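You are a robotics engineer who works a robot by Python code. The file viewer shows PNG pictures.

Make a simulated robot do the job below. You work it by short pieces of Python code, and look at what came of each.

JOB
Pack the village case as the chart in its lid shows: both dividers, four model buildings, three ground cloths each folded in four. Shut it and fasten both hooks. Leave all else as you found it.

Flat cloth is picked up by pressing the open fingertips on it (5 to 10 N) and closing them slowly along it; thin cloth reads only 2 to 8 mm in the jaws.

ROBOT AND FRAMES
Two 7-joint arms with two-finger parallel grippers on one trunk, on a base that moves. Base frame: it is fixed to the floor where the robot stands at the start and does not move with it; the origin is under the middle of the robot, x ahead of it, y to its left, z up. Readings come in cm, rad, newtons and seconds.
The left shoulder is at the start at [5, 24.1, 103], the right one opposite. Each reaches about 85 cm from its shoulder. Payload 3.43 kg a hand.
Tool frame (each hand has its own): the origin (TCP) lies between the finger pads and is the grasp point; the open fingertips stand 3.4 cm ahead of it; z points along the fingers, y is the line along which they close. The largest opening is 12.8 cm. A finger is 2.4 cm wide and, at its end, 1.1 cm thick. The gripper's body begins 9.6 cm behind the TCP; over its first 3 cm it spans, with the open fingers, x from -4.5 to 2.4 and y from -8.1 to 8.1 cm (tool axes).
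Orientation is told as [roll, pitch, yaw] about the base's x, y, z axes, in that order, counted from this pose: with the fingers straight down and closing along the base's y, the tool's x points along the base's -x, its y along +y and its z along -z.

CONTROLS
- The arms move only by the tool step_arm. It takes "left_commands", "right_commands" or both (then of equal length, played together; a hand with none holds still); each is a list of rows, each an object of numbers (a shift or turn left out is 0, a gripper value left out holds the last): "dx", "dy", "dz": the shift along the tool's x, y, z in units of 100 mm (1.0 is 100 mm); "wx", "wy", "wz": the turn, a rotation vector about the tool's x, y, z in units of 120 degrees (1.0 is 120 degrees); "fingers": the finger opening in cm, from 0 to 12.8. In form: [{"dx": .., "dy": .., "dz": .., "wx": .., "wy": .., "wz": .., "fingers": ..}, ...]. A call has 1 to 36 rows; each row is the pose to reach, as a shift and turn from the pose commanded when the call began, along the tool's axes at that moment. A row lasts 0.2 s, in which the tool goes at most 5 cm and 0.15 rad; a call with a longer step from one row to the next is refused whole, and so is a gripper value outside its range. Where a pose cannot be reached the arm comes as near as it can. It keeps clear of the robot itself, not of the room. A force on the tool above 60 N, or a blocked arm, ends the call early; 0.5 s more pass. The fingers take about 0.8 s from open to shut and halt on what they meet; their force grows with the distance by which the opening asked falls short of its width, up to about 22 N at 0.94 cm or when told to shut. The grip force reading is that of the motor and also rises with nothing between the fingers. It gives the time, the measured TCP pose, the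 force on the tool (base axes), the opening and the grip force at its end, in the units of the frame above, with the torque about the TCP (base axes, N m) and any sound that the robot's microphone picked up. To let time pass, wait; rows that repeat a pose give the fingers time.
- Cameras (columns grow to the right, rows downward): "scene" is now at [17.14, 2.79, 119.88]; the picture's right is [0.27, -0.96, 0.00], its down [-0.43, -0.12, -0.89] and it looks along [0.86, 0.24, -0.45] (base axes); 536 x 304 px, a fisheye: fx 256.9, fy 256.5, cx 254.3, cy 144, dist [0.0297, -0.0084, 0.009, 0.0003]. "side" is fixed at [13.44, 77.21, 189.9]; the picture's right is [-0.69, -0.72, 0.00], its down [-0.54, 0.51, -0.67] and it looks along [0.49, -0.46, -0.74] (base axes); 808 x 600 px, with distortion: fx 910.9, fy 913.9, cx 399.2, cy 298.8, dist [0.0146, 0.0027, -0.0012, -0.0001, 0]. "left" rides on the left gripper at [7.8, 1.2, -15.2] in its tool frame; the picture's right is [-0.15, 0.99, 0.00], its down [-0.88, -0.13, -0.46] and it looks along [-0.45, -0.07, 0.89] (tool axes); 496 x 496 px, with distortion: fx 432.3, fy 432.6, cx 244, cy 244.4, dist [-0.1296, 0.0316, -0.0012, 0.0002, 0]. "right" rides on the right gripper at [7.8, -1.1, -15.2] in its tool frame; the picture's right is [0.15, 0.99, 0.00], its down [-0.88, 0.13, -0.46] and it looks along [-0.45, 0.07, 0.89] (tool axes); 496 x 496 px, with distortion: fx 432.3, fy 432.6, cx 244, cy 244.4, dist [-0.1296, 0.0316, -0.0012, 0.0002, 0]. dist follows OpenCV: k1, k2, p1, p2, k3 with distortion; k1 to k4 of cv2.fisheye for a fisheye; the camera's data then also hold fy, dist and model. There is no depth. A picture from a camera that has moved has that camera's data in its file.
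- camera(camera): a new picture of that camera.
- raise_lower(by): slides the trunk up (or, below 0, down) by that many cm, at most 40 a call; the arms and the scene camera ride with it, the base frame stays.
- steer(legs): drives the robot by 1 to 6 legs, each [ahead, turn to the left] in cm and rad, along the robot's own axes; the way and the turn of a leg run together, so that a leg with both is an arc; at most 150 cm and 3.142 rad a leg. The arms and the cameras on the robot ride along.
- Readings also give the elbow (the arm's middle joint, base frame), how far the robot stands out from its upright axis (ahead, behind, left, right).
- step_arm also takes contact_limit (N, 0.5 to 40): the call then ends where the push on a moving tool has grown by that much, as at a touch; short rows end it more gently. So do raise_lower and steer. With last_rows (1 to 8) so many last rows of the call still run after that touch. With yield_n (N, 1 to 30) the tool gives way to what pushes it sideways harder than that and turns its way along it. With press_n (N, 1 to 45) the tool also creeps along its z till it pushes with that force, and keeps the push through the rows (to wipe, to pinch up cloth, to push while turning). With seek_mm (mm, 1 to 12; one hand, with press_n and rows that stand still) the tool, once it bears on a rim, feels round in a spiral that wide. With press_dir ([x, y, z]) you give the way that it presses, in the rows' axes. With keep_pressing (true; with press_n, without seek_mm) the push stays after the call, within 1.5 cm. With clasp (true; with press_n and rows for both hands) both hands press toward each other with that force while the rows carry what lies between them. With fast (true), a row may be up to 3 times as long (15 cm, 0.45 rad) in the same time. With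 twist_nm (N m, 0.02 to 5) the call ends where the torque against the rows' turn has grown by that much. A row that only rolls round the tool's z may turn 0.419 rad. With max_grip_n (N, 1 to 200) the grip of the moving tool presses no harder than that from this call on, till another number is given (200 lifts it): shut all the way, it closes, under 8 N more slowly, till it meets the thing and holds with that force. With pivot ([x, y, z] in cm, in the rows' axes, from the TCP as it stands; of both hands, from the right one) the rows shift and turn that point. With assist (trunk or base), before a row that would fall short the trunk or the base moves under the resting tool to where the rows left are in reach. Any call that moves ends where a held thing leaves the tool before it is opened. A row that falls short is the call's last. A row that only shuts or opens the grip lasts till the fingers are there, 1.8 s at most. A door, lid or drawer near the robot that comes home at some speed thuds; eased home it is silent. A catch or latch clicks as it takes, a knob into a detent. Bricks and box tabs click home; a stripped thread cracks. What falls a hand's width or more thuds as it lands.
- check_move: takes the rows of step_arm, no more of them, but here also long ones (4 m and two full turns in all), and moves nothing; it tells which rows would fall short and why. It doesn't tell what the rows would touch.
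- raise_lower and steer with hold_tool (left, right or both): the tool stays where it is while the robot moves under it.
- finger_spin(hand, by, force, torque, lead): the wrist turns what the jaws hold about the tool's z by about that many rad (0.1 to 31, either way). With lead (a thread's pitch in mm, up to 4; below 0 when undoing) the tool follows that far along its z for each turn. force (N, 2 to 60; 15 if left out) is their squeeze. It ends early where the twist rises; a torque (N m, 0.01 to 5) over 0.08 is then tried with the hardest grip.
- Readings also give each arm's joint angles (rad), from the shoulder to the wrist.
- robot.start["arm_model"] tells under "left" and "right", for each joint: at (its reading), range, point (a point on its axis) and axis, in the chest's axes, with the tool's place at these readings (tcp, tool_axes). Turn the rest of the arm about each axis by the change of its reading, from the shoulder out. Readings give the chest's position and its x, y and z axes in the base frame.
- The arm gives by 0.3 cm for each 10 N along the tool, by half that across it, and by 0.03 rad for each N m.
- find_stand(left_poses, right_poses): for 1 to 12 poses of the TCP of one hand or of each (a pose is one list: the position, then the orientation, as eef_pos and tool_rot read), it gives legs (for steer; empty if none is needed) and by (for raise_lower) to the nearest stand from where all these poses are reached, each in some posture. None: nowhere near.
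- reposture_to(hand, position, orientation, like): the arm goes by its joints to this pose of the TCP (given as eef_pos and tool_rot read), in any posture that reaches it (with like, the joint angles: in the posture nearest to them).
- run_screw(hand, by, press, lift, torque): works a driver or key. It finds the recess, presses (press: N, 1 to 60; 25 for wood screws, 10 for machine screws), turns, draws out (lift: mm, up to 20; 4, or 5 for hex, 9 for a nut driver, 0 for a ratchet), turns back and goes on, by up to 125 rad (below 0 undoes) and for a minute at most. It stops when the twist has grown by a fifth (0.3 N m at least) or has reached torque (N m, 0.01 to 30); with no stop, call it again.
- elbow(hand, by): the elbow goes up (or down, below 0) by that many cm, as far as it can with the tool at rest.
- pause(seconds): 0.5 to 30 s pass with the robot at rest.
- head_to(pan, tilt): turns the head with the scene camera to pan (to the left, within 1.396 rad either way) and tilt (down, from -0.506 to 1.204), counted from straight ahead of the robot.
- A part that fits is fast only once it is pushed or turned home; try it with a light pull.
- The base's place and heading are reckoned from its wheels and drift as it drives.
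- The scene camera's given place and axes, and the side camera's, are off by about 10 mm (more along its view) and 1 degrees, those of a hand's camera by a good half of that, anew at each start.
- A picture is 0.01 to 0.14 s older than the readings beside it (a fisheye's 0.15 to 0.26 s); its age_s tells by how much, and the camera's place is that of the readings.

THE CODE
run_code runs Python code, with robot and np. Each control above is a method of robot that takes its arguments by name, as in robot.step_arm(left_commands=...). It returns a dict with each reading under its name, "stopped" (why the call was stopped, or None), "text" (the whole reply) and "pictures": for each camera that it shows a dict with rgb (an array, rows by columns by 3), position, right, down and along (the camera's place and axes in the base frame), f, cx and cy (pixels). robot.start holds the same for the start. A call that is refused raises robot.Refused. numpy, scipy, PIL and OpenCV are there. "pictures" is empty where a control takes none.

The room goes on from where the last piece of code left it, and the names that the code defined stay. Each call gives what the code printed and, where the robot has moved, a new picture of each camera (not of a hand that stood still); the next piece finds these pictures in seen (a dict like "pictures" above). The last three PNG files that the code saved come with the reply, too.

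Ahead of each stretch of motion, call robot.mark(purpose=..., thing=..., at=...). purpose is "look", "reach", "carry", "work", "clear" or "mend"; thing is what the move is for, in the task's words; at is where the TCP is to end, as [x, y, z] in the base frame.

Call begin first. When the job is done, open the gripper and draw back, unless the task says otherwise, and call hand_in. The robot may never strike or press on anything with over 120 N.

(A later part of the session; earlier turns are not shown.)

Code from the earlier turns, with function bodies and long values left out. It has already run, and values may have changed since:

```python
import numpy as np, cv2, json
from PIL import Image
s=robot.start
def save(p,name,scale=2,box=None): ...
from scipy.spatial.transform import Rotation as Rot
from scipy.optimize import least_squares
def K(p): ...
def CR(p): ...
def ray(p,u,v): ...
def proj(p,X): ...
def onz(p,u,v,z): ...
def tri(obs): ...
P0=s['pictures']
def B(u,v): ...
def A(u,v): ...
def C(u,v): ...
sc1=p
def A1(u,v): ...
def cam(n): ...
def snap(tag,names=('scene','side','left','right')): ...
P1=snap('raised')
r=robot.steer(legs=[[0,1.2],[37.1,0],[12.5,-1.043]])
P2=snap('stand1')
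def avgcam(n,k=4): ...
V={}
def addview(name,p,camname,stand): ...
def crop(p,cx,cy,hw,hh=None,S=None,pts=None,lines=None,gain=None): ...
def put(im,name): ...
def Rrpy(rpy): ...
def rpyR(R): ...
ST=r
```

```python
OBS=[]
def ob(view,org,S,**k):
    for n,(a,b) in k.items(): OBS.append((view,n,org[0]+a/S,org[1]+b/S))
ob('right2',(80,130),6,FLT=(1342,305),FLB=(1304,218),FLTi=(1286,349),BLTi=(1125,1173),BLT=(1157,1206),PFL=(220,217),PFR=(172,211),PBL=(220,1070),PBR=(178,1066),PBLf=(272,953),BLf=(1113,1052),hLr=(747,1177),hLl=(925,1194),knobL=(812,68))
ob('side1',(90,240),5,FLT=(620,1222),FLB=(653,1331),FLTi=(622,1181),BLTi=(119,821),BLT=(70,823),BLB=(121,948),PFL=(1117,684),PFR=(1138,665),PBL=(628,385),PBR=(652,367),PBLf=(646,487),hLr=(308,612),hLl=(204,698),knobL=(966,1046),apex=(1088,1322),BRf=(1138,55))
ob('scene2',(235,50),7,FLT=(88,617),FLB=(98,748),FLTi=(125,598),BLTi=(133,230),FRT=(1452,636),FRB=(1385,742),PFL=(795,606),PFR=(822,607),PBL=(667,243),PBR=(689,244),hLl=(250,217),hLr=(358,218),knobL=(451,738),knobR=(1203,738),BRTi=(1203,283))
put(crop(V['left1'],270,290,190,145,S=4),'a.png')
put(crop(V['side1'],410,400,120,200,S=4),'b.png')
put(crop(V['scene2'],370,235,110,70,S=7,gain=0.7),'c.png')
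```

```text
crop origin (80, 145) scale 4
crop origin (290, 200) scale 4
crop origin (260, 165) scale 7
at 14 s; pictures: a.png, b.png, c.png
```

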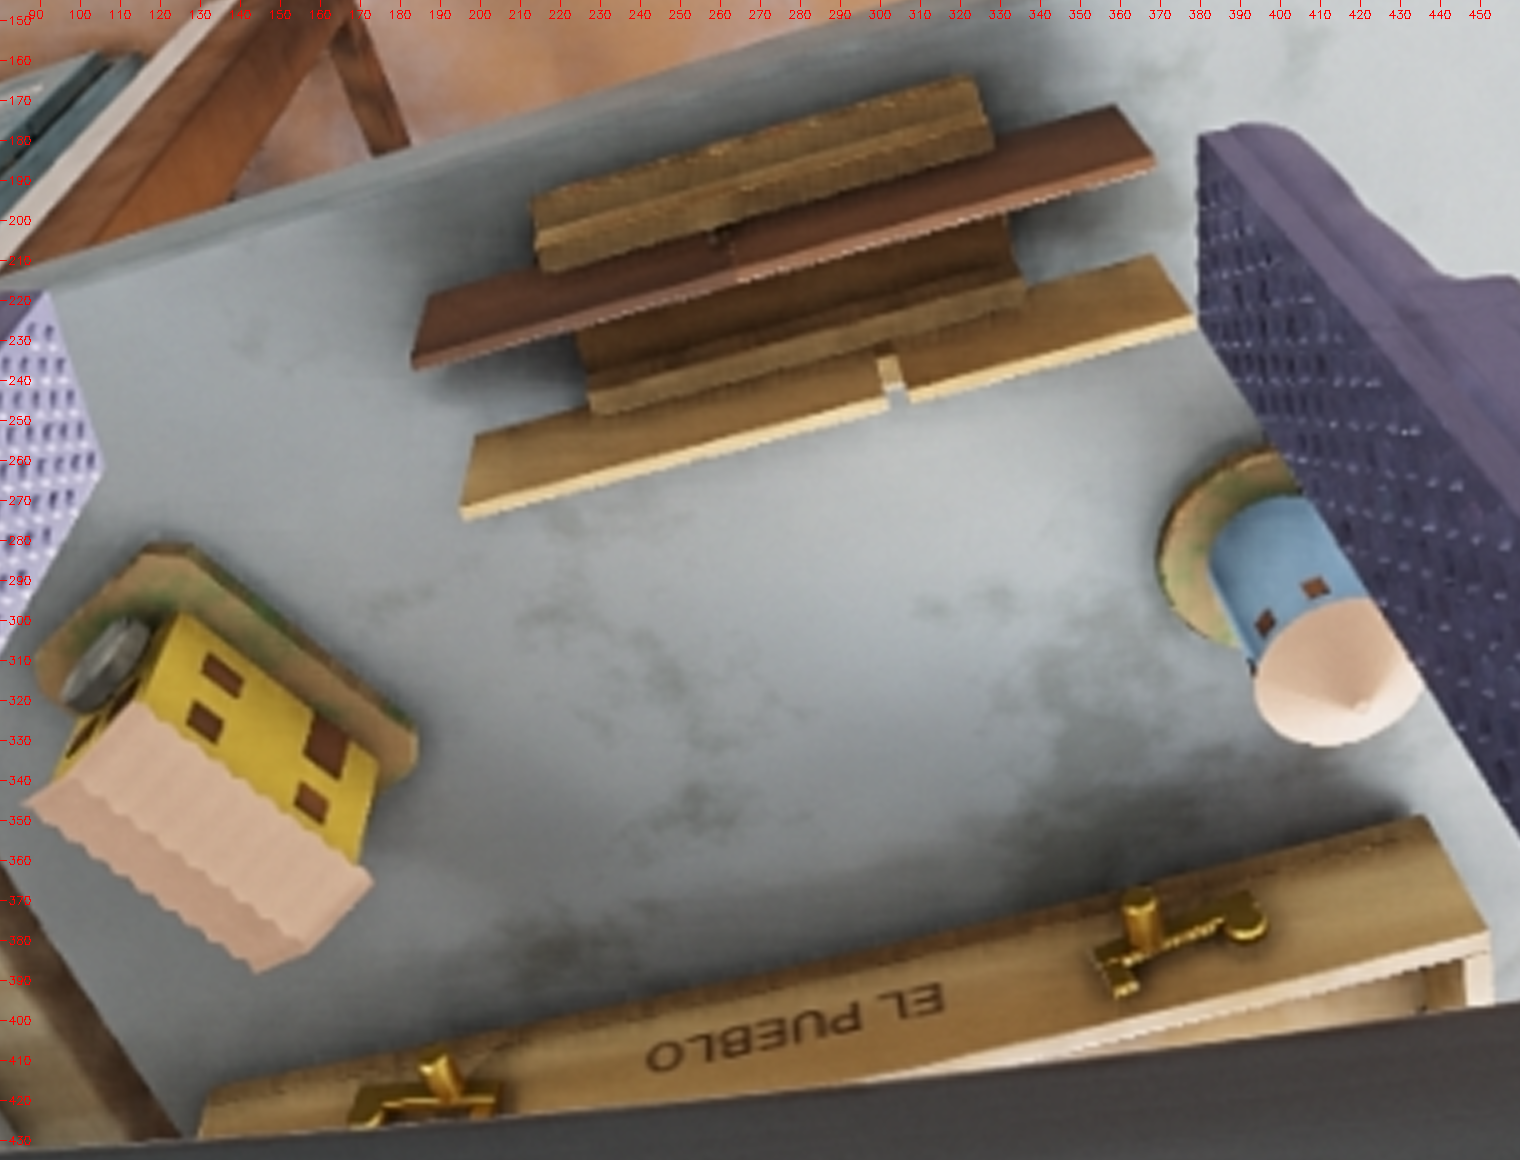

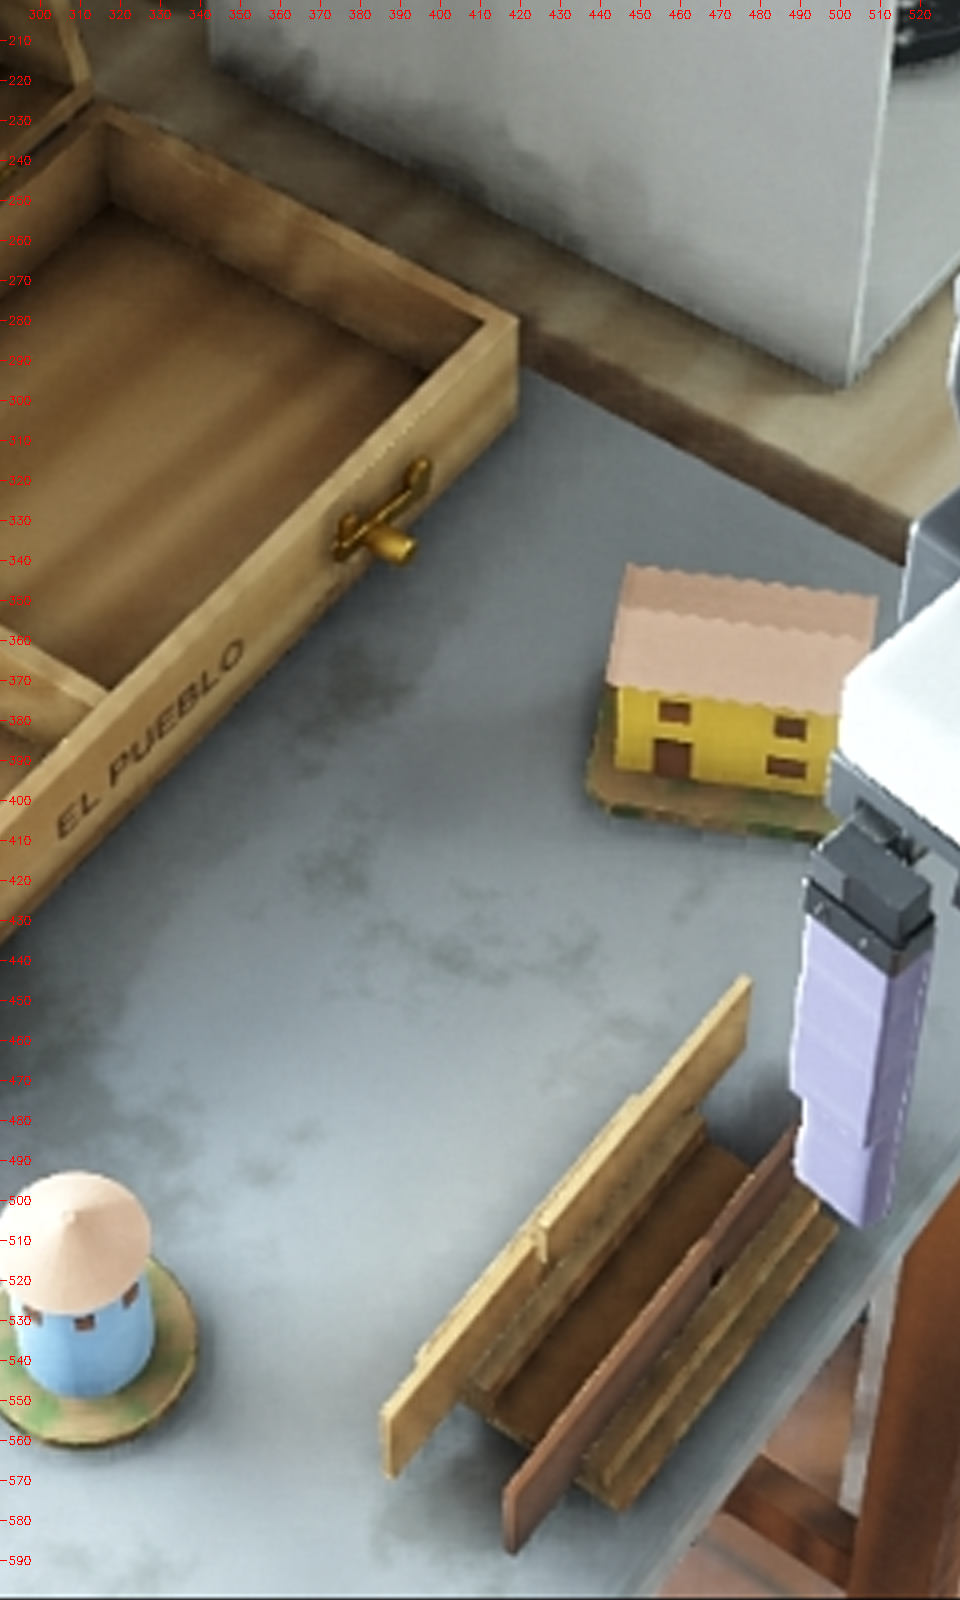

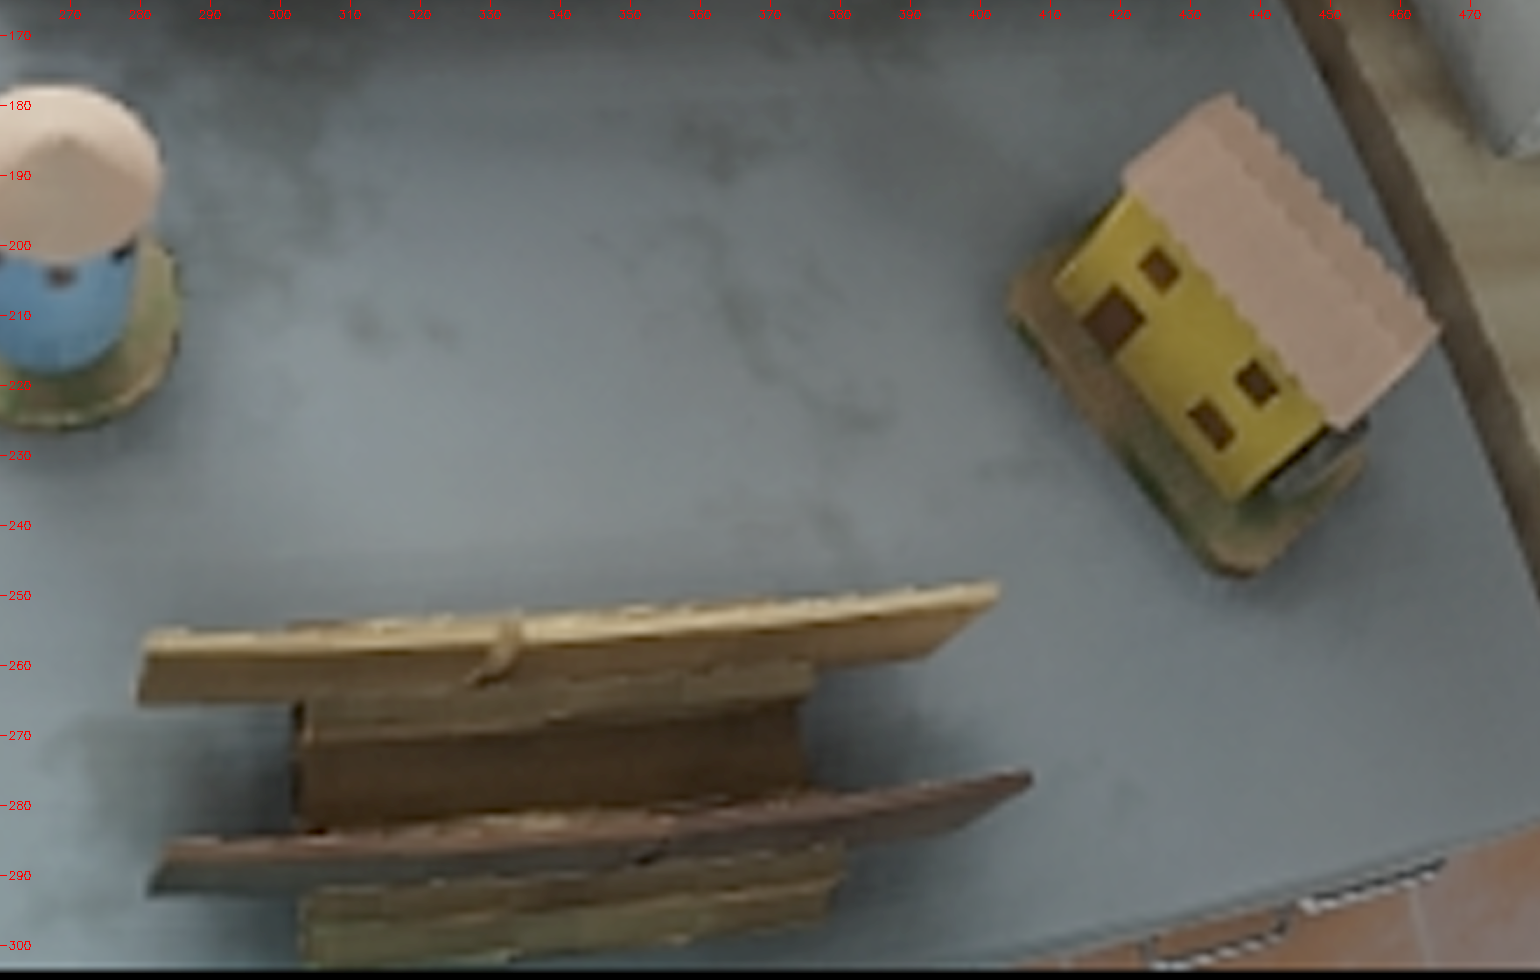

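```python
put(crop(V['right1'],390,265,106,125,S=5),'a.png')
put(crop(V['right2'],370,100,126,90,S=6),'b.png')
put(crop(V['left2'],120,190,110,160,S=4),'c.png')
```

```text
crop origin (284, 140) scale 5
crop origin (244, 10) scale 6
crop origin (10, 30) scale 4
at 14 s; pictures: a.png, b.png, c.png
```

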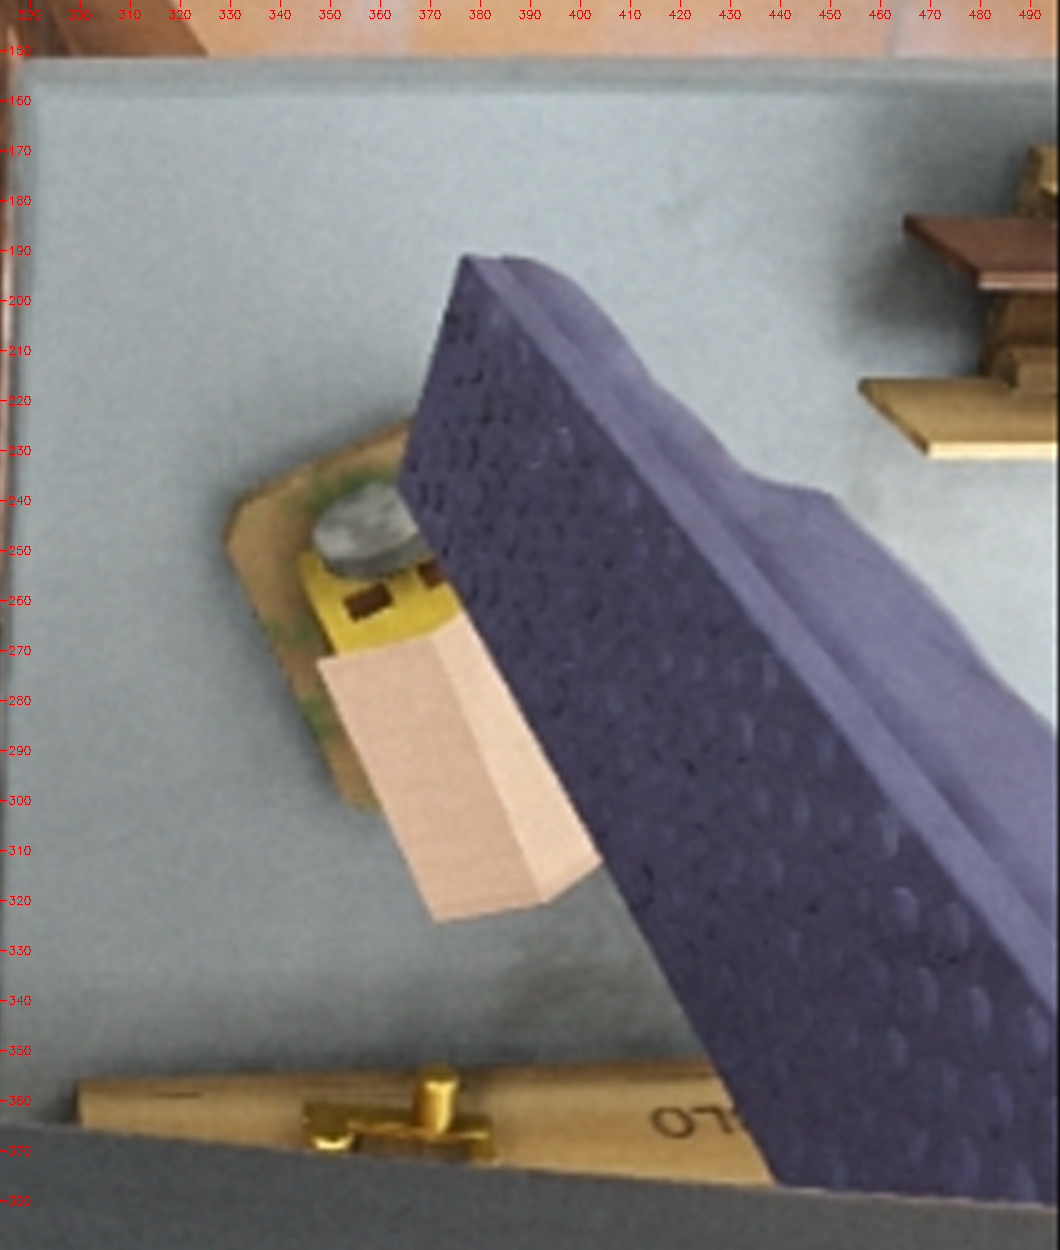

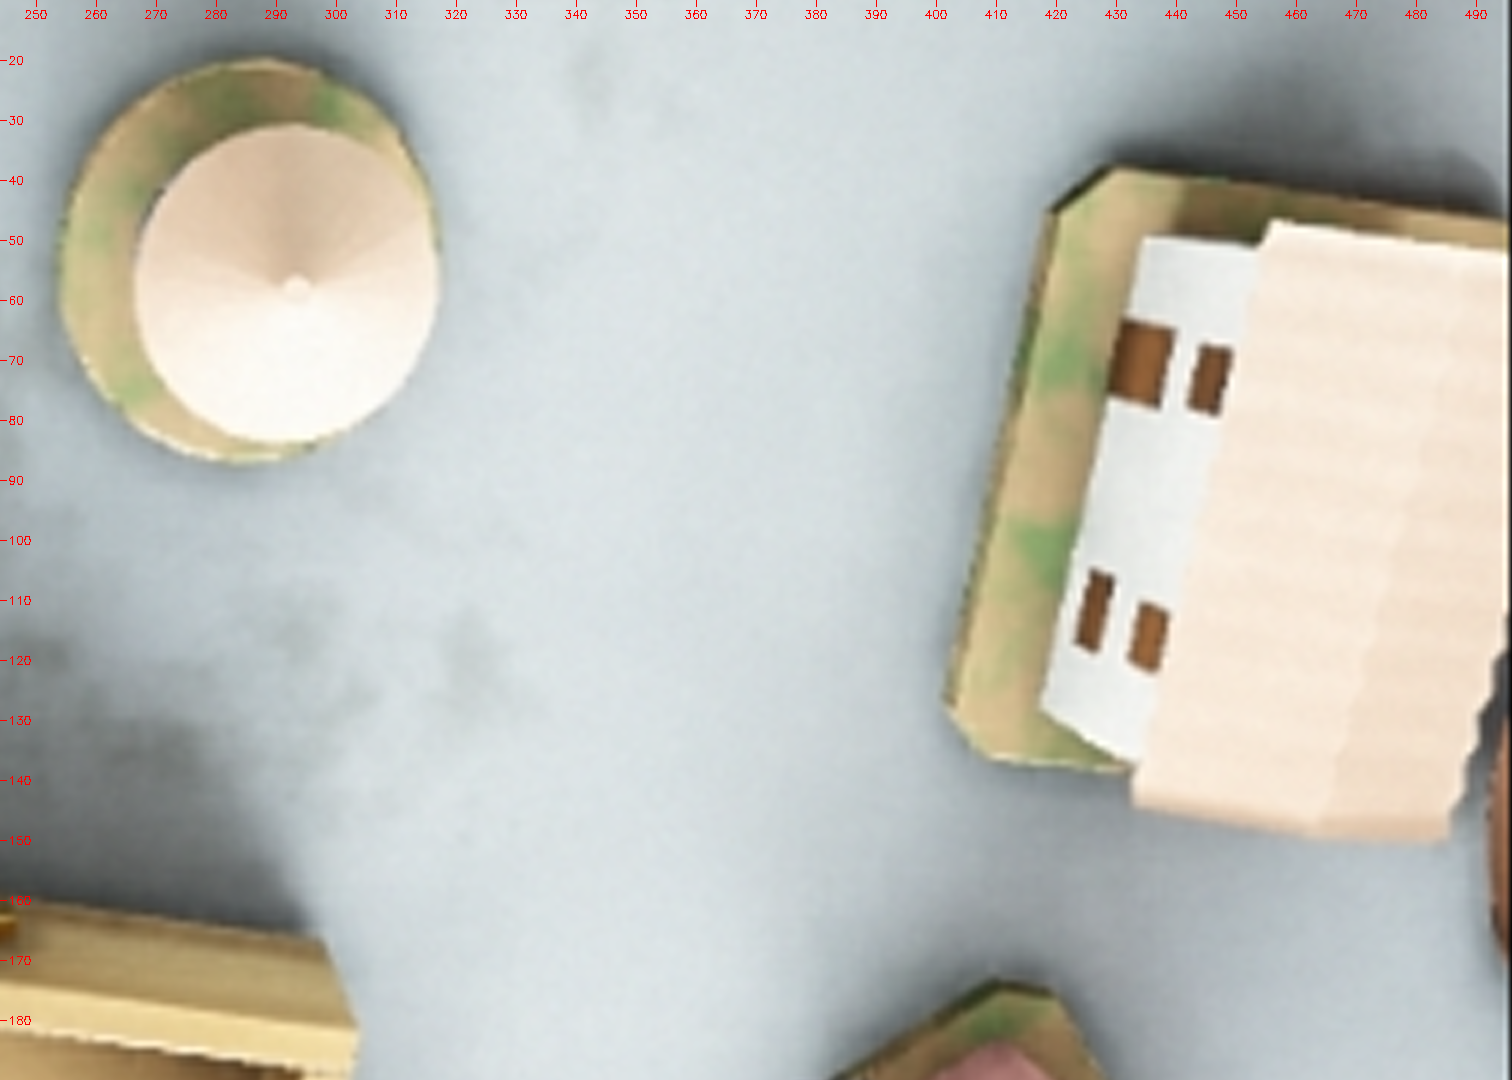

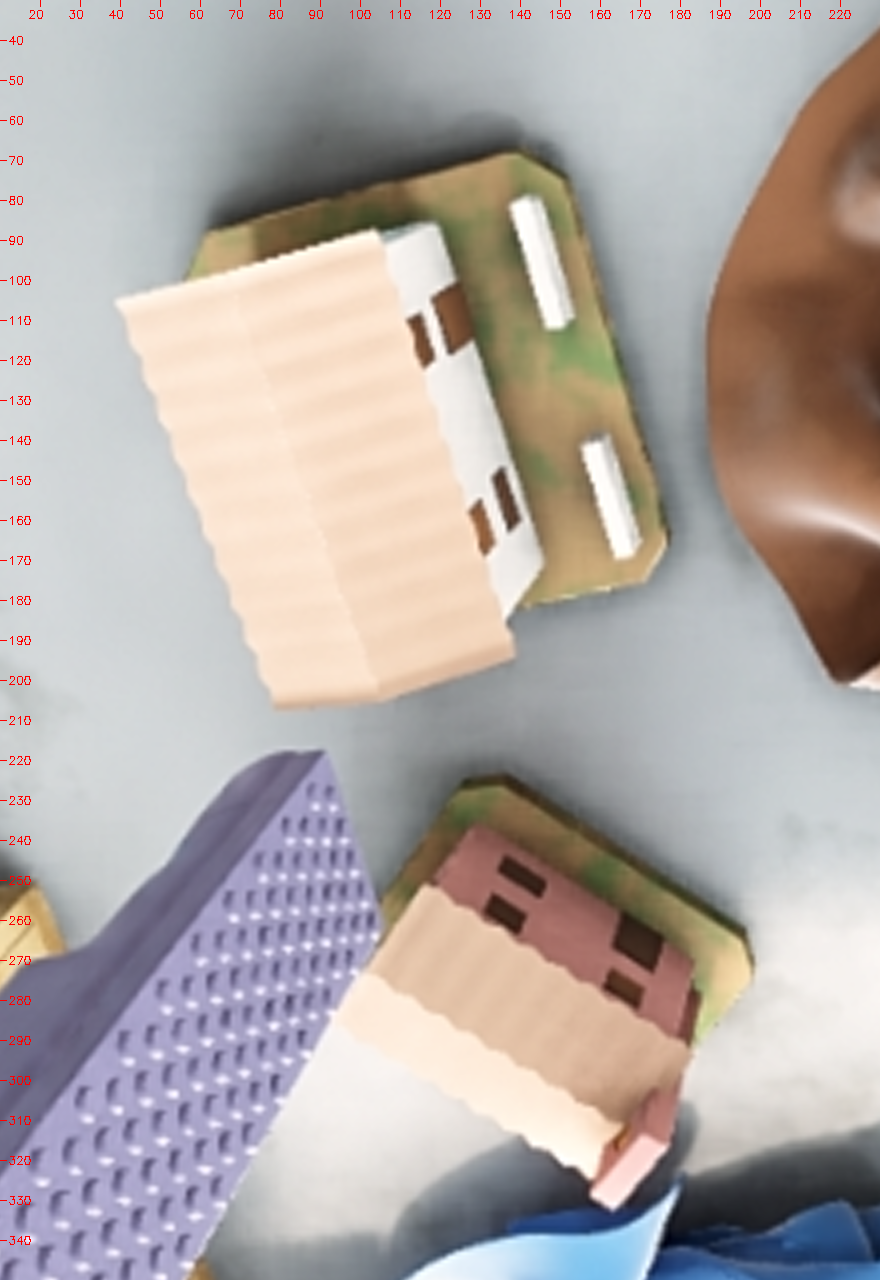

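```python
put(crop(V['scene2'],200,160,100,85,S=7,gain=0.7),'a.png')
put(crop(V['scene1'],135,100,125,85,S=6,gain=0.7),'b.png')
put(crop(V['left0'],240,310,190,120,S=4),'c.png')
```

```text
crop origin (100, 75) scale 7
crop origin (10, 15) scale 6
crop origin (50, 190) scale 4
at 14 s; pictures: a.png, b.png, c.png
```

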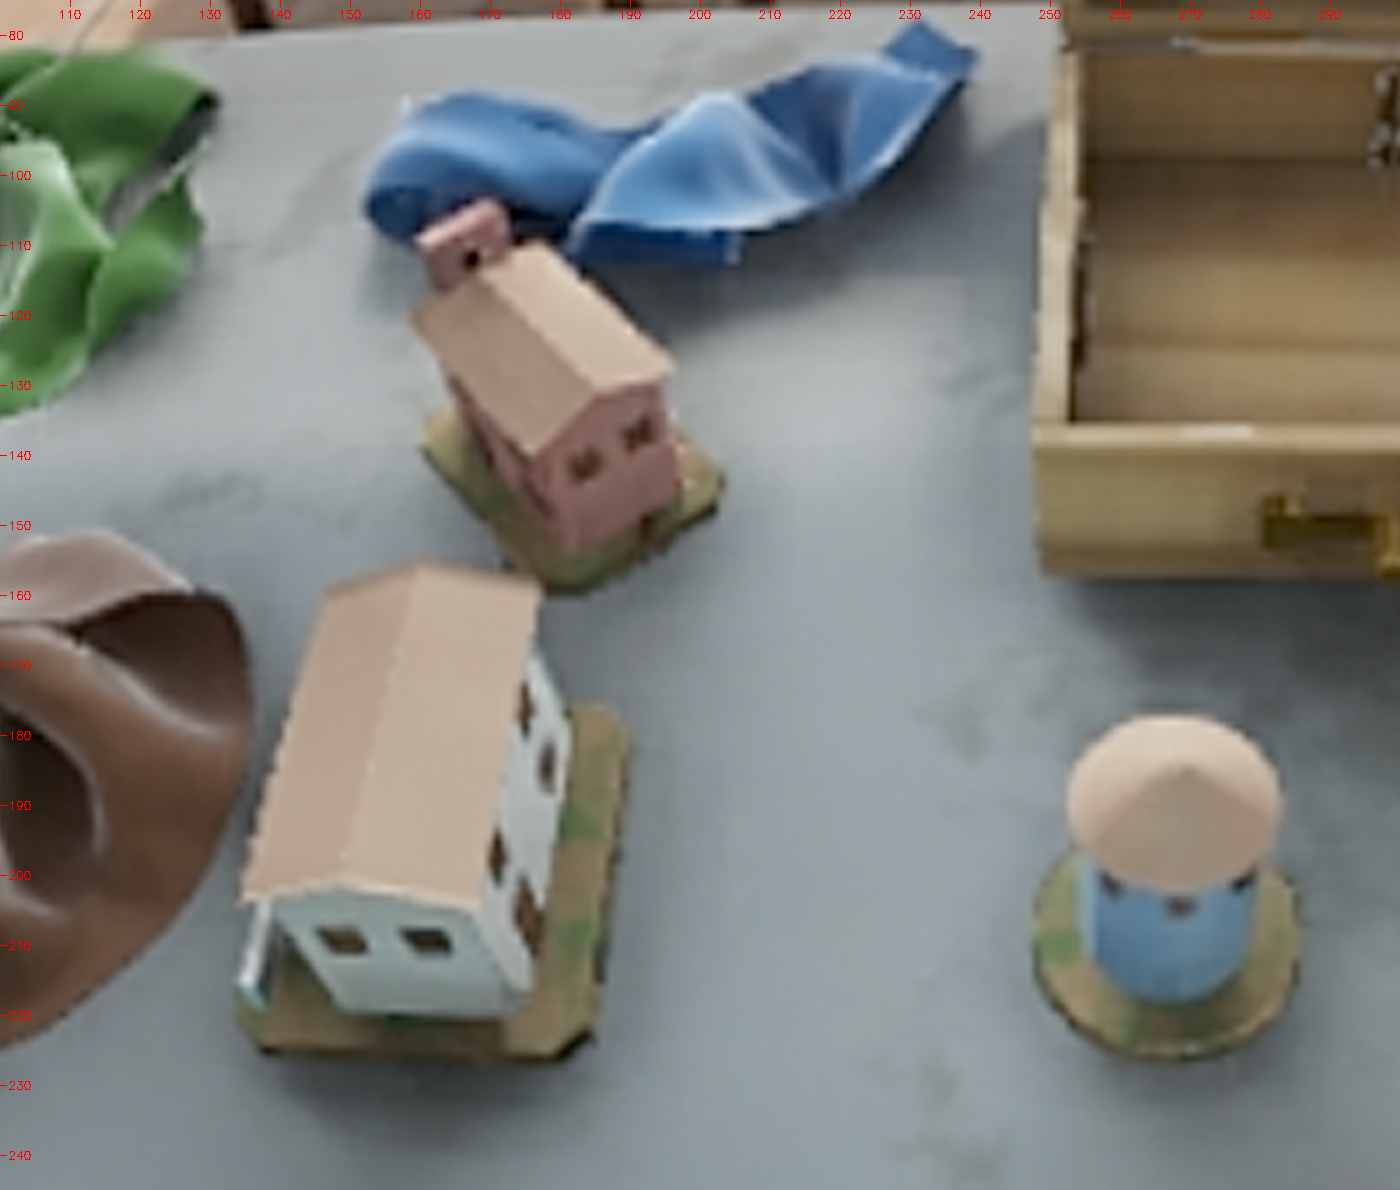

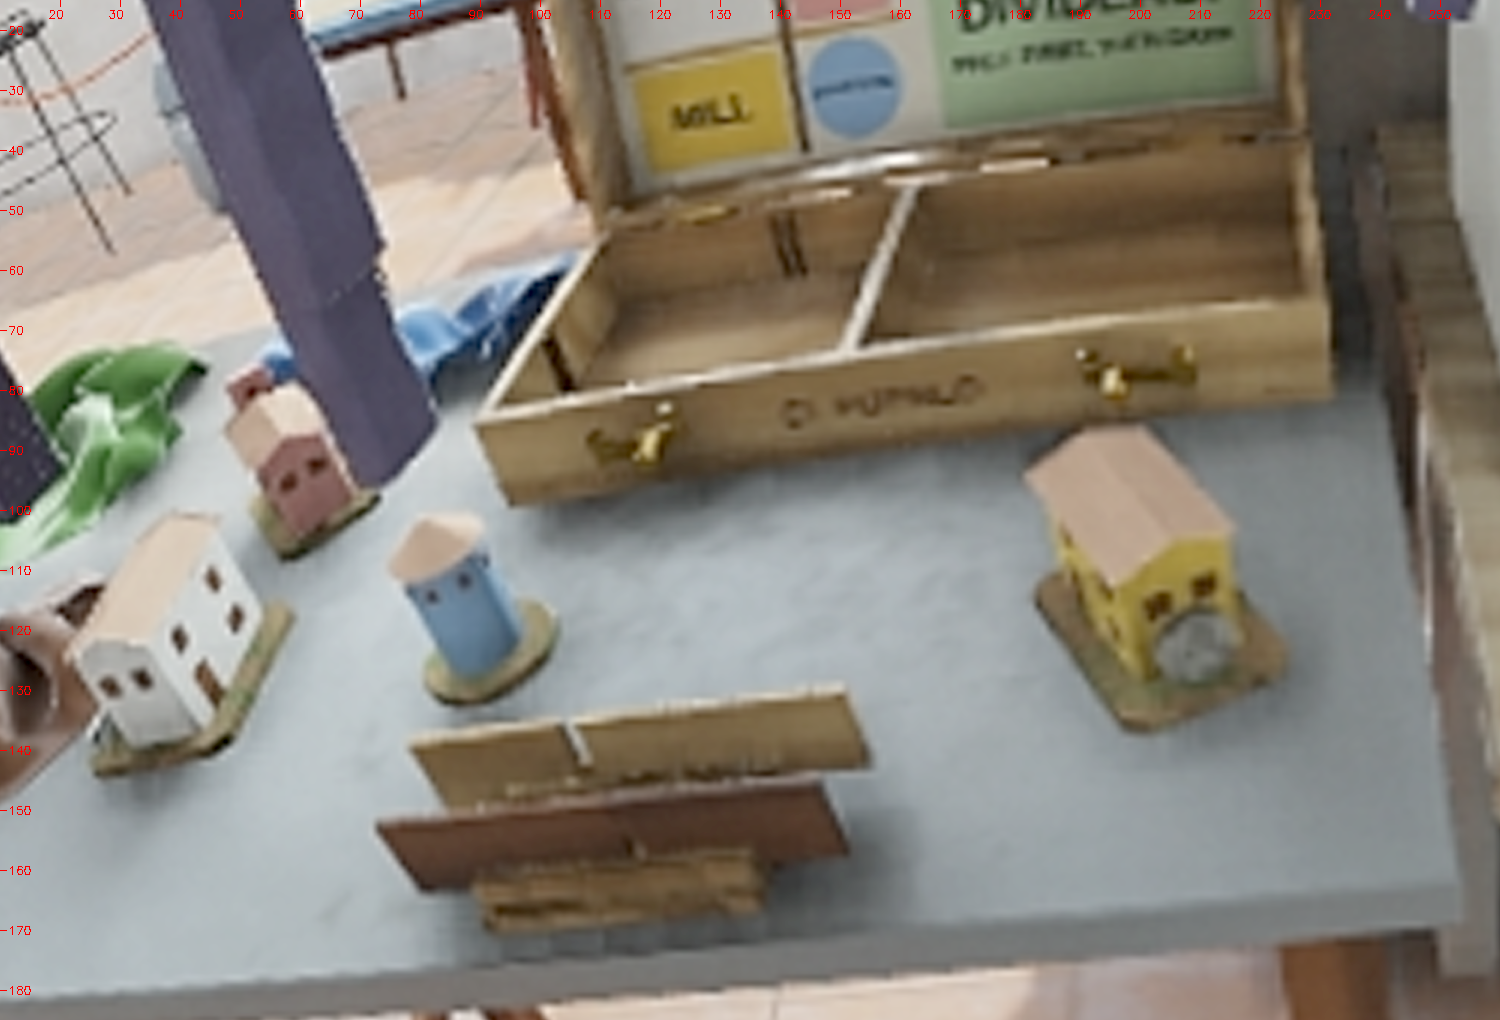

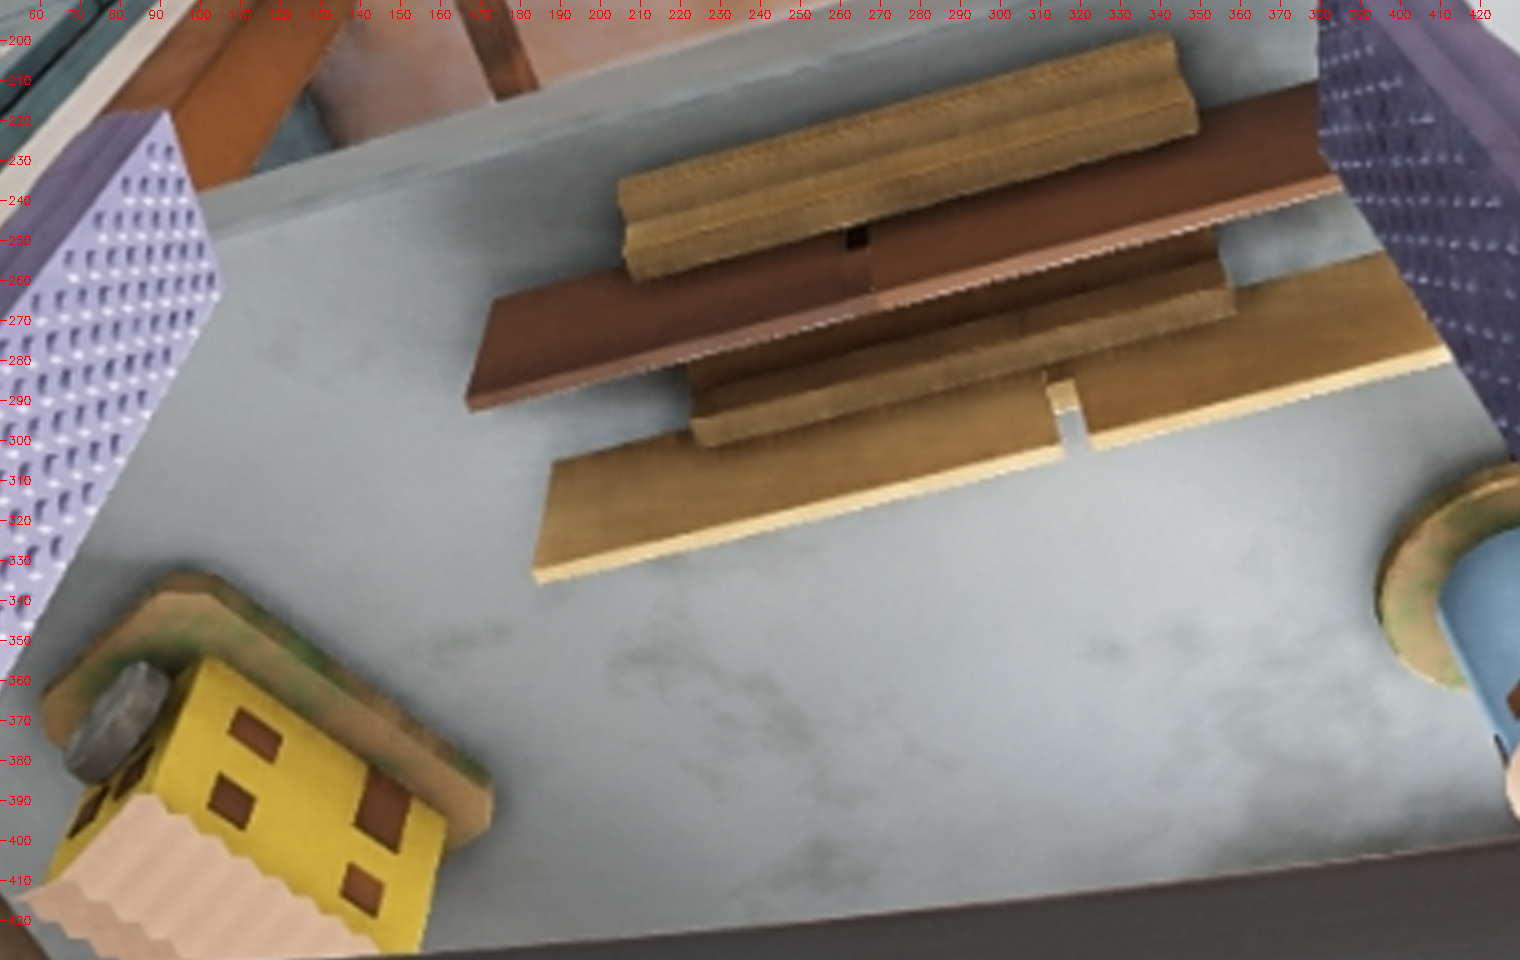

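```python
ob('left1',(80,145),4,pTRn=(460,510),pTRf=(464,522),pBRn=(476,436),pBLn=(1153,254),pTLn=(1192,315),pTLf=(1196,327),pNRf=(889,407),pNLf=(910,402),dTRn=(411,358),dTRf=(414,370),dBRn=(429,296),dBLn=(1115,103),dTLn=(1153,156),dTLf=(1156,167),dN=(721,240),mw1=(222,675),mw2=(205,723),mdoor=(326,748),mw3=(311,802),mwallc=(183,613),mRa=(138,704),mRb=(374,882),mRc=(257,974),mRd=(22,802),apex=(1360,708),FLB=(1423,814),FLT=(1488,931),FRB=(207,1087),knobL=(1141,899),knobR=(433,1059),FLTi=(1465,958))
ob('side1',(290,200),4,FRT=(519,320),FRB=(517,415),FRTi=(485,322),BRTi=(104,122),knobR=(403,549),mw1=(786,767),mw2=(790,728),mw3=(675,712),mdoor=(672,758),mRb=(607,680),mRc=(629,564),mRd=(877,598),pTRn=(752,982),pTRf=(743,976),pTLn=(390,1418),pTLf=(380,1411),pBLn=(395,1480),pBRn=(747,1040),dTLn=(513,1497),dTLf=(503,1491),dBLn=(516,1557),dN=(719,1270))
ob('scene2',(260,165),7,pTLf=(146,632),pTLn=(143,650),pBLn=(137,705),pTRf=(997,582),pTRn=(998,598),pBRn=(925,657),dTLf=(172,842),dBLn=(147,895),dTRf=(1029,771),dBRn=(953,830),mw1=(1212,424),mw2=(1256,382),mw3=(1160,268),mdoor=(1113,320),mwallc=(1238,502),mRb=(1122,176),mRa=(1340,431),apex=(67,145))
ob('right1',(284,140),5,pBRn=(863,380),pTRn=(928,444),pTRf=(929,458),dBRn=(908,215),dTRn=(978,273),dTRf=(980,289),mRd=(317,660),mRc=(436,921),FRB=(79,1080),knobR=(438,1077),tableFR=(40,93),mgw=(368,601))
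ob('right2',(244,10),6,apex=(297,288),fw1=(1210,380),fdoor=(1142,364),fw2=(1094,610),fw3=(1148,637),fwallN=(1143,237),fRa=(1271,220),fRb=(1132,803),fRc=(1448,840),fridgeF=(1316,830))
ob('left2',(10,30),4,fRa=(116,301),fRb=(275,708),fRc=(515,657),fRd=(377,229),fridgeF=(382,698),cRd=(425,884),cridgeN=(365,972),cRc=(692,1047))
ob('scene2',(100,75),7,fRa=(478,905),fRb=(541,581),fRc=(329,590),fRd=(243,897),fridgeF=(420,567),fw1=(497,856),fw2=(547,765),fdoor=(527,915),fwallN=(518,1015),cRd=(531,456),cridgeN=(598,390),cRc=(411,318))
ob('scene1',(10,15),6,FLT=(474,427),FLB=(511,505),FRT=(1327,302),FRB=(1333,398),knobL=(648,452),pTLn=(411,748),pTRn=(845,693),pBRn=(873,766),dTLn=(377,825),dBLn=(421,890),dTRn=(822,785),dBRn=(851,853),mRb=(1024,476),mRa=(1115,587),mRd=(1236,528),mgw=(1203,586),tableFR=(1462,882),fw1=(179,637),fw2=(236,618),fw3=(213,579),fdoor=(208,683),fRb=(218,517))
ob('left0',(50,190),4,pTRn=(533,570),pTRf=(537,585),pBRn=(554,463),pNRf=(1065,456),pNLf=(1093,450),dTRn=(466,398),dTRf=(470,413),dBRn=(494,300),dN=(857,249),mw1=(255,735),mw2=(231,801),mw3=(362,890),mdoor=(384,808),mwallc=(206,658),mRa=(140,795),mRd=(12,900))
# nominal mounts from readings
MOUNT={}
for h in ('left','right'):
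    ps=[];Rs=[]
    for rd,p in ((s,P0[h]),(ST,V[h+'2'])):
        R=Rrpy(rd[h+'_tool_rot']); ps.append(R.T@(p['position']-np.array(rd[h+'_eef_pos']))); Rs.append(CR(p)@R)
    print(h,np.round(ps,2))
    MOUNT[h]=(np.mean(ps,0),Rot.from_matrix(Rs).mean().as_matrix())
TIPS=[('left',1,-1,12.82,91.2,217.5),('left',-1,-1,12.82,105.5,263.5),('left',1,1,12.82,379.6,178.6),('left',-1,1,12.82,379.8,226.3),('right',1,-1,12.82,84.6,151.2),('right',-1,-1,12.82,85.3,201.0),('right',1,1,12.82,377.3,190.8),('right',-1,1,12.82,363.4,236.8)]
CAMS=['scene','side','left','right']
CAL={c:np.zeros(6) for c in CAMS}; STAND={0:np.zeros(3),1:np.zeros(3)}; REF=1
PIV=np.array([60.,40,0])
def fix(p,cal=None,stand=None,ext=None):
    cal=cal or CAL; stand=stand or STAND
    c=cal[p['cam']]; M=CR(p); q=dict(p)
    pos=p['position']+M.T@c[3:]; M=Rot.from_rotvec(c[:3]).as_matrix().T@M
    if ext is not None:
        M=M@Rot.from_rotvec(ext[:3]).as_matrix().T; pos=pos+ext[3:]
    if p['cam']!='side':
        d=stand.get(p['stand'],np.zeros(3)); Rz=Rot.from_rotvec([0,0,d[2]]).as_matrix()
        pos=PIV+Rz@(pos-PIV)+[d[0],d[1],0]; M=M@Rz.T
    q['position']=pos; q['right'],q['down'],q['along']=M; return q
def toolcam(h,cal=None):
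    p=dict(V[h+'2']); p['position']=MOUNT[h][0]; p['right'],p['down'],p['along']=MOUNT[h][1]; p['stand']=-1
    return fix(p,cal)
CP=dict(x=74.,y=52.,yaw=.157,z=85.,W=45.,D=22.,H=5.,t=1.,tf=.6,bp=21.,tp=1.)
def casept(c,a,b,z):
    u=np.array([np.cos(c['yaw']),np.sin(c['yaw']),0]); v=np.array([u[1],-u[0],0])
    return np.array([c['x'],c['y'],c['z']])+a*u+b*v+[0,0,z]
def casepts(c):
    W,D,H,t,tf,bp,tp=[c[k] for k in 'W D H t tf bp tp'.split()]
    d=dict(FLT=(0,0,H),FLB=(0,0,0),FLTi=(t,t,H),BLTi=(D-t,t,H),BLT=(D,0,H),BLB=(D,0,0),PFL=(t,bp,H),PFR=(t,bp+tp,H),PBL=(D-t,bp,H),PBR=(D-t,bp+tp,H),PBLf=(D-t,bp,tf),BLf=(D-t,t,tf),BRf=(D-t,W-t,tf),FRT=(0,W,H),FRB=(0,W,0),FRTi=(t,W-t,H),BRTi=(D-t,W-t,H))
    return {k:casept(c,*v) for k,v in d.items()}
PTS={}; FING=np.array([1.2,0.,3.4]); EXT={}
EXTRA=[]
def BA(verbose=True):
    global FING
    cn=set(casepts(CP))
    cnt={}
    for o in OBS: cnt[o[1]]=cnt.get(o[1],0)+1
    names=[n for n in cnt if n not in cn and cnt[n]>=2]
    for n in names:
        if n not in PTS: PTS[n]=tri([(fix(V[o[0]]),o[2],o[3]) for o in OBS if o[1]==n])[0]
    obs=[o for o in OBS if o[1] in cn or o[1] in names]
    views=sorted({o[0] for o in obs}); sts=[k for k in STAND if k!=REF]; ck=list(CP)
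    x0=np.concatenate([CAL[c] for c in CAMS]+[STAND[k] for k in sts]+[[CP[k] for k in ck],FING]+[EXT.get(v,np.zeros(6)) for v in views]+[PTS[n] for n in names])
    byv={v:[o for o in obs if o[0]==v] for v in views}
    def un(x):
        cal={c:x[6*i:6*i+6] for i,c in enumerate(CAMS)}; j=24
        st={REF:np.zeros(3)}
        for k in sts: st[k]=x[j:j+3]; j+=3
        cp=dict(zip(ck,x[j:j+len(ck)])); j+=len(ck); fg=x[j:j+3]; j+=3
        ex={v:x[j+6*i:j+6*i+6] for i,v in enumerate(views)}; j+=6*len(views)
        pt={n:x[j+3*i:j+3*i+3] for i,n in enumerate(names)}; pt.update(casepts(cp))
        return cal,st,cp,fg,ex,pt
    def res(x,det=False):
        cal,st,cp,fg,ex,pt=un(x); R=[]; D=[]
        for v in views:
            q=fix(V[v],cal,st,ex[v]); e=proj(q,[pt[o[1]] for o in byv[v]])-np.array([o[2:] for o in byv[v]])
            R.append(e.ravel()/0.5); D+=[(v,o[1],ee.round(1)) for o,ee in zip(byv[v],e)]
            R.append(ex[v][:3]/0.0012); R.append(ex[v][3:]/0.06)
        tc={h:toolcam(h,cal) for h in ('left','right')}
        for h,a,b,w,u,vv in TIPS:
            e=proj(tc[h],[a*fg[0],b*(w/2+fg[1]),fg[2]])[0]-[u,vv]; R.append(e/0.6); D.append((h,'tip',e.round(1)))
        R.append((fg-[1.2,0,3.4])/[.1,.1,.15])
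        for c in CAMS:
            k=1 if c in('scene','side') else .6
            R.append(cal[c][:3]/(0.017*k)); R.append(cal[c][3:]/(np.array([1,1,2])*k*(1.5 if c=='side' else 1)))
        for k in sts: R.append(st[k]/[2,2,.04])
        if 'tableFR' in pt: R.append([(pt['tableFR'][2]-cp['z'])/.1])
        for f in EXTRA: R.append(np.atleast_1d(f(pt,cp)))
        return D if det else np.concatenate(R)
    sol=least_squares(res,x0,loss='soft_l1',f_scale=2,x_scale='jac',max_nfev=40)
    cal,st,cp,fg,ex,pt=un(sol.x); CAL.update(cal); STAND.update(st); CP.update(cp); FING=fg; EXT.update(ex); PTS.update(pt)
    if verbose:
        D=res(sol.x,True); print('rms',np.sqrt(np.mean([d[2]**2 for d in D])))
        print('big',[d for d in D if np.abs(d[2]).max()>1.2])
        for c in CAMS: print(c,np.degrees(CAL[c][:3]).round(2),CAL[c][3:].round(2))
        print({k:v.round(4) for k,v in STAND.items()},FING.round(2)); print({k:round(float(v),3) for k,v in CP.items()})
    return sol
sol=BA()
for n in PTS: print(n,PTS[n].round(2))
```

```text
left [[  7.71   1.08 -15.22]
 [  7.72   1.07 -15.22]]
right [[  7.75  -1.07 -15.33]
 [  7.73  -1.08 -15.33]]
rms 0.3398745443282756
big [('side1', 'pBRn', array([-0.2,  1.4]))]
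scene [-0.67 -1.69 -0.85] [-0.59 -0.13  0.1 ]
side [0.75 0.05 1.01] [-0.22  0.19 -1.39]
left [-0.16 -0.36  0.06] [ 0.58 -0.64  0.8 ]
right [-0.21  0.21  0.39] [0.48 0.5  1.12]
{0: array([ 0.0461,  0.0565, -0.0041]), 1: array([0., 0., 0.])} [1.16 0.04 3.37]
{'x': 73.331, 'y': 53.054, 'yaw': 0.158, 'z': 85.896, 'W': 44.06, 'D': 20.617, 'H': 5.449, 't': 0.877, 'tf': 0.924, 'bp': 20.281, 'tp': 0.904}
hLr [95.53 47.55 91.23]
hLl [94.83 51.37 91.32]
knobL [72.5  42.75 89.03]
apex [61.62 47.38 93.9 ]
knobR [76.53 19.13 88.82]
pTRn [54.3  24.82 90.49]
pTRf [54.61 24.88 90.63]
pBRn [54.25 24.85 86.74]
pBLn [51.44 43.84 86.56]
pTLn [51.53 43.87 90.31]
pTLf [51.85 43.94 90.44]
pNRf [52.86 36.1  90.63]
pNLf [52.77 36.65 90.67]
dTRn [49.91 24.41 90.4 ]
dTRf [50.17 24.48 90.61]
dBRn [49.84 24.44 86.7 ]
dBLn [47.1  42.96 86.59]
dTLn [47.2  42.97 90.35]
dTLf [47.53 43.01 90.29]
dN [48.59 32.47 88.68]
mw1 [60.43 16.08 88.04]
mw2 [60.46 16.06 90.23]
mdoor [63.76 18.39 87.59]
mw3 [63.69 18.42 90.31]
mwallc [58.52 15.2  87.28]
mRa [58.27 15.14 92.04]
mRb [65.3  20.21 92.14]
mRc [68.48 15.82 92.13]
mRd [61.26 10.8  92.1 ]
tableFR [50.24  2.5  85.84]
mgw [60.56 12.32 90.09]
fw1 [58.19 63.25 90.69]
fdoor [58.21 63.28 87.74]
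fw2 [62.5  64.2  88.16]
fw3 [62.5  64.15 90.74]
fwallN [56.09 63.02 86.22]
fRa [55.75 62.18 92.69]
fRb [65.07 64.25 92.69]
fRc [63.81 70.07 92.72]
fridgeF [64.4  67.16 93.59]
fRd [54.47 68.01 92.63]
cRd [70.2  66.89 91.71]
cridgeN [72.18 65.35 92.69]
cRc [75.04 73.27 91.63]
FLT [73.33 53.05 91.34]
FLB [73.33 53.05 85.9 ]
FLTi [74.34 52.33 91.34]
BLTi [92.96 55.3  91.34]
BLT [93.69 56.3  91.34]
BLB [93.69 56.3  85.9 ]
PFL [77.39 33.16 91.34]
PFR [77.53 32.27 91.34]
PBL [96.02 36.13 91.34]
PBR [96.16 35.24 91.34]
PBLf [96.02 36.13 86.82]
BLf [92.96 55.3  86.82]
BRf [99.62 13.52 86.82]
FRT [80.27  9.54 91.34]
FRB [80.27  9.54 85.9 ]
FRTi [81.   10.55 91.34]
BRTi [99.62 13.52 91.34]
at 14 s; pictures: none, as the robot has not moved
```

```python
def FV(n): return fix(V[n],ext=EXT.get(n))
def UV():
    u=np.array([np.cos(CP['yaw']),np.sin(CP['yaw']),0]); return u,np.array([u[1],-u[0],0])
def toC(X):
    u,v=UV(); d=np.array(X)-[CP['x'],CP['y'],CP['z']]; return np.array([d@u,d@v,d[2]])
def frC(a,b,z): return casept(CP,a,b,z)
def onplane(p,uu,vv,axis,val):
    o=toC(p['position']); d=toC(p['position']+ray(p,uu,vv))-o; t=(val-o[axis])/d[axis]; return o+t*d
for n in PTS:
    if n[0] in 'pdmfca' or n.startswith('knob') or n[0]=='h' or n.startswith('table'): print(n,toC(PTS[n]).round(2))
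print('robot',toC([23.16,42.13,113]))
ims=[crop(V['right2'],180,303,18,S=16,gain=.6),crop(V['right2'],123,225,18,S=16,gain=.6),crop(V['right2'],279,243,18,S=16,gain=.6)]
put(np.hstack(ims),'a.png')
ims=[crop(V['side2'],180,361,18,S=16,gain=.6),crop(V['side2'],270,361,18,S=16,gain=.6),crop(V['right2'],188,176,18,S=16,gain=.6)]
put(np.hstack(ims),'b.png')
```

```text
hLr [21.05  8.93  5.33]
hLl [20.97  5.05  5.43]
knobL [-2.44 10.05  3.13]
apex [-12.46   3.76   8.01]
knobR [-2.18 34.    2.92]
pTRn [-23.24  24.88   4.6 ]
pTRf [-22.93  24.87   4.74]
pBRn [-23.29  24.85   0.84]
pBLn [-23.07   5.66   0.66]
pTLn [-22.97   5.63   4.41]
pTLf [-22.65   5.61   4.54]
pNRf [-22.88  13.52   4.73]
pNLf [-22.89  12.96   4.77]
dTRn [-27.63  24.6    4.5 ]
dTRf [-27.37  24.57   4.71]
dBRn [-27.7   24.56   0.81]
dBLn [-27.5    5.84   0.69]
dTLn [-27.39   5.84   4.45]
dTLf [-27.06   5.85   4.39]
dN [-27.68  16.43   2.79]
mw1 [-18.56  34.48   2.14]
mw2 [-18.53  34.51   4.33]
mdoor [-14.91  32.72   1.7 ]
mw3 [-14.97  32.69   4.41]
mwallc [-20.58  35.05   1.38]
mRa [-20.85  35.07   6.14]
mRb [-13.1   31.17   6.24]
mRc [-10.65  36.     6.23]
mRd [-18.57  39.83   6.21]
tableFR [-30.76  46.29  -0.05]
mgw [-19.02  38.21   4.19]
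fw1 [-13.35 -12.45   4.8 ]
fdoor [-13.32 -12.48   1.84]
fw2 [ -8.95 -12.71   2.26]
fw3 [ -8.95 -12.66   4.84]
fwallN [-15.46 -12.56   0.33]
fRa [-15.93 -11.78   6.79]
fRb [ -6.39 -12.35   6.8 ]
fRc [ -6.72 -18.3    6.82]
fridgeF [ -6.6  -15.34   7.69]
fRd [-16.27 -17.74   6.74]
cRd [ -0.92 -14.16   5.82]
cridgeN [  0.8  -12.33   6.79]
cRc [  4.87 -19.7    5.74]
robot [-51.2655735    2.88860391  27.10379654]
crop origin (162, 285) scale 16
crop origin (105, 207) scale 16
crop origin (261, 225) scale 16
crop origin (162, 343) scale 16
crop origin (252, 343) scale 16
crop origin (170, 158) scale 16
at 14 s; pictures: a.png, b.png
```

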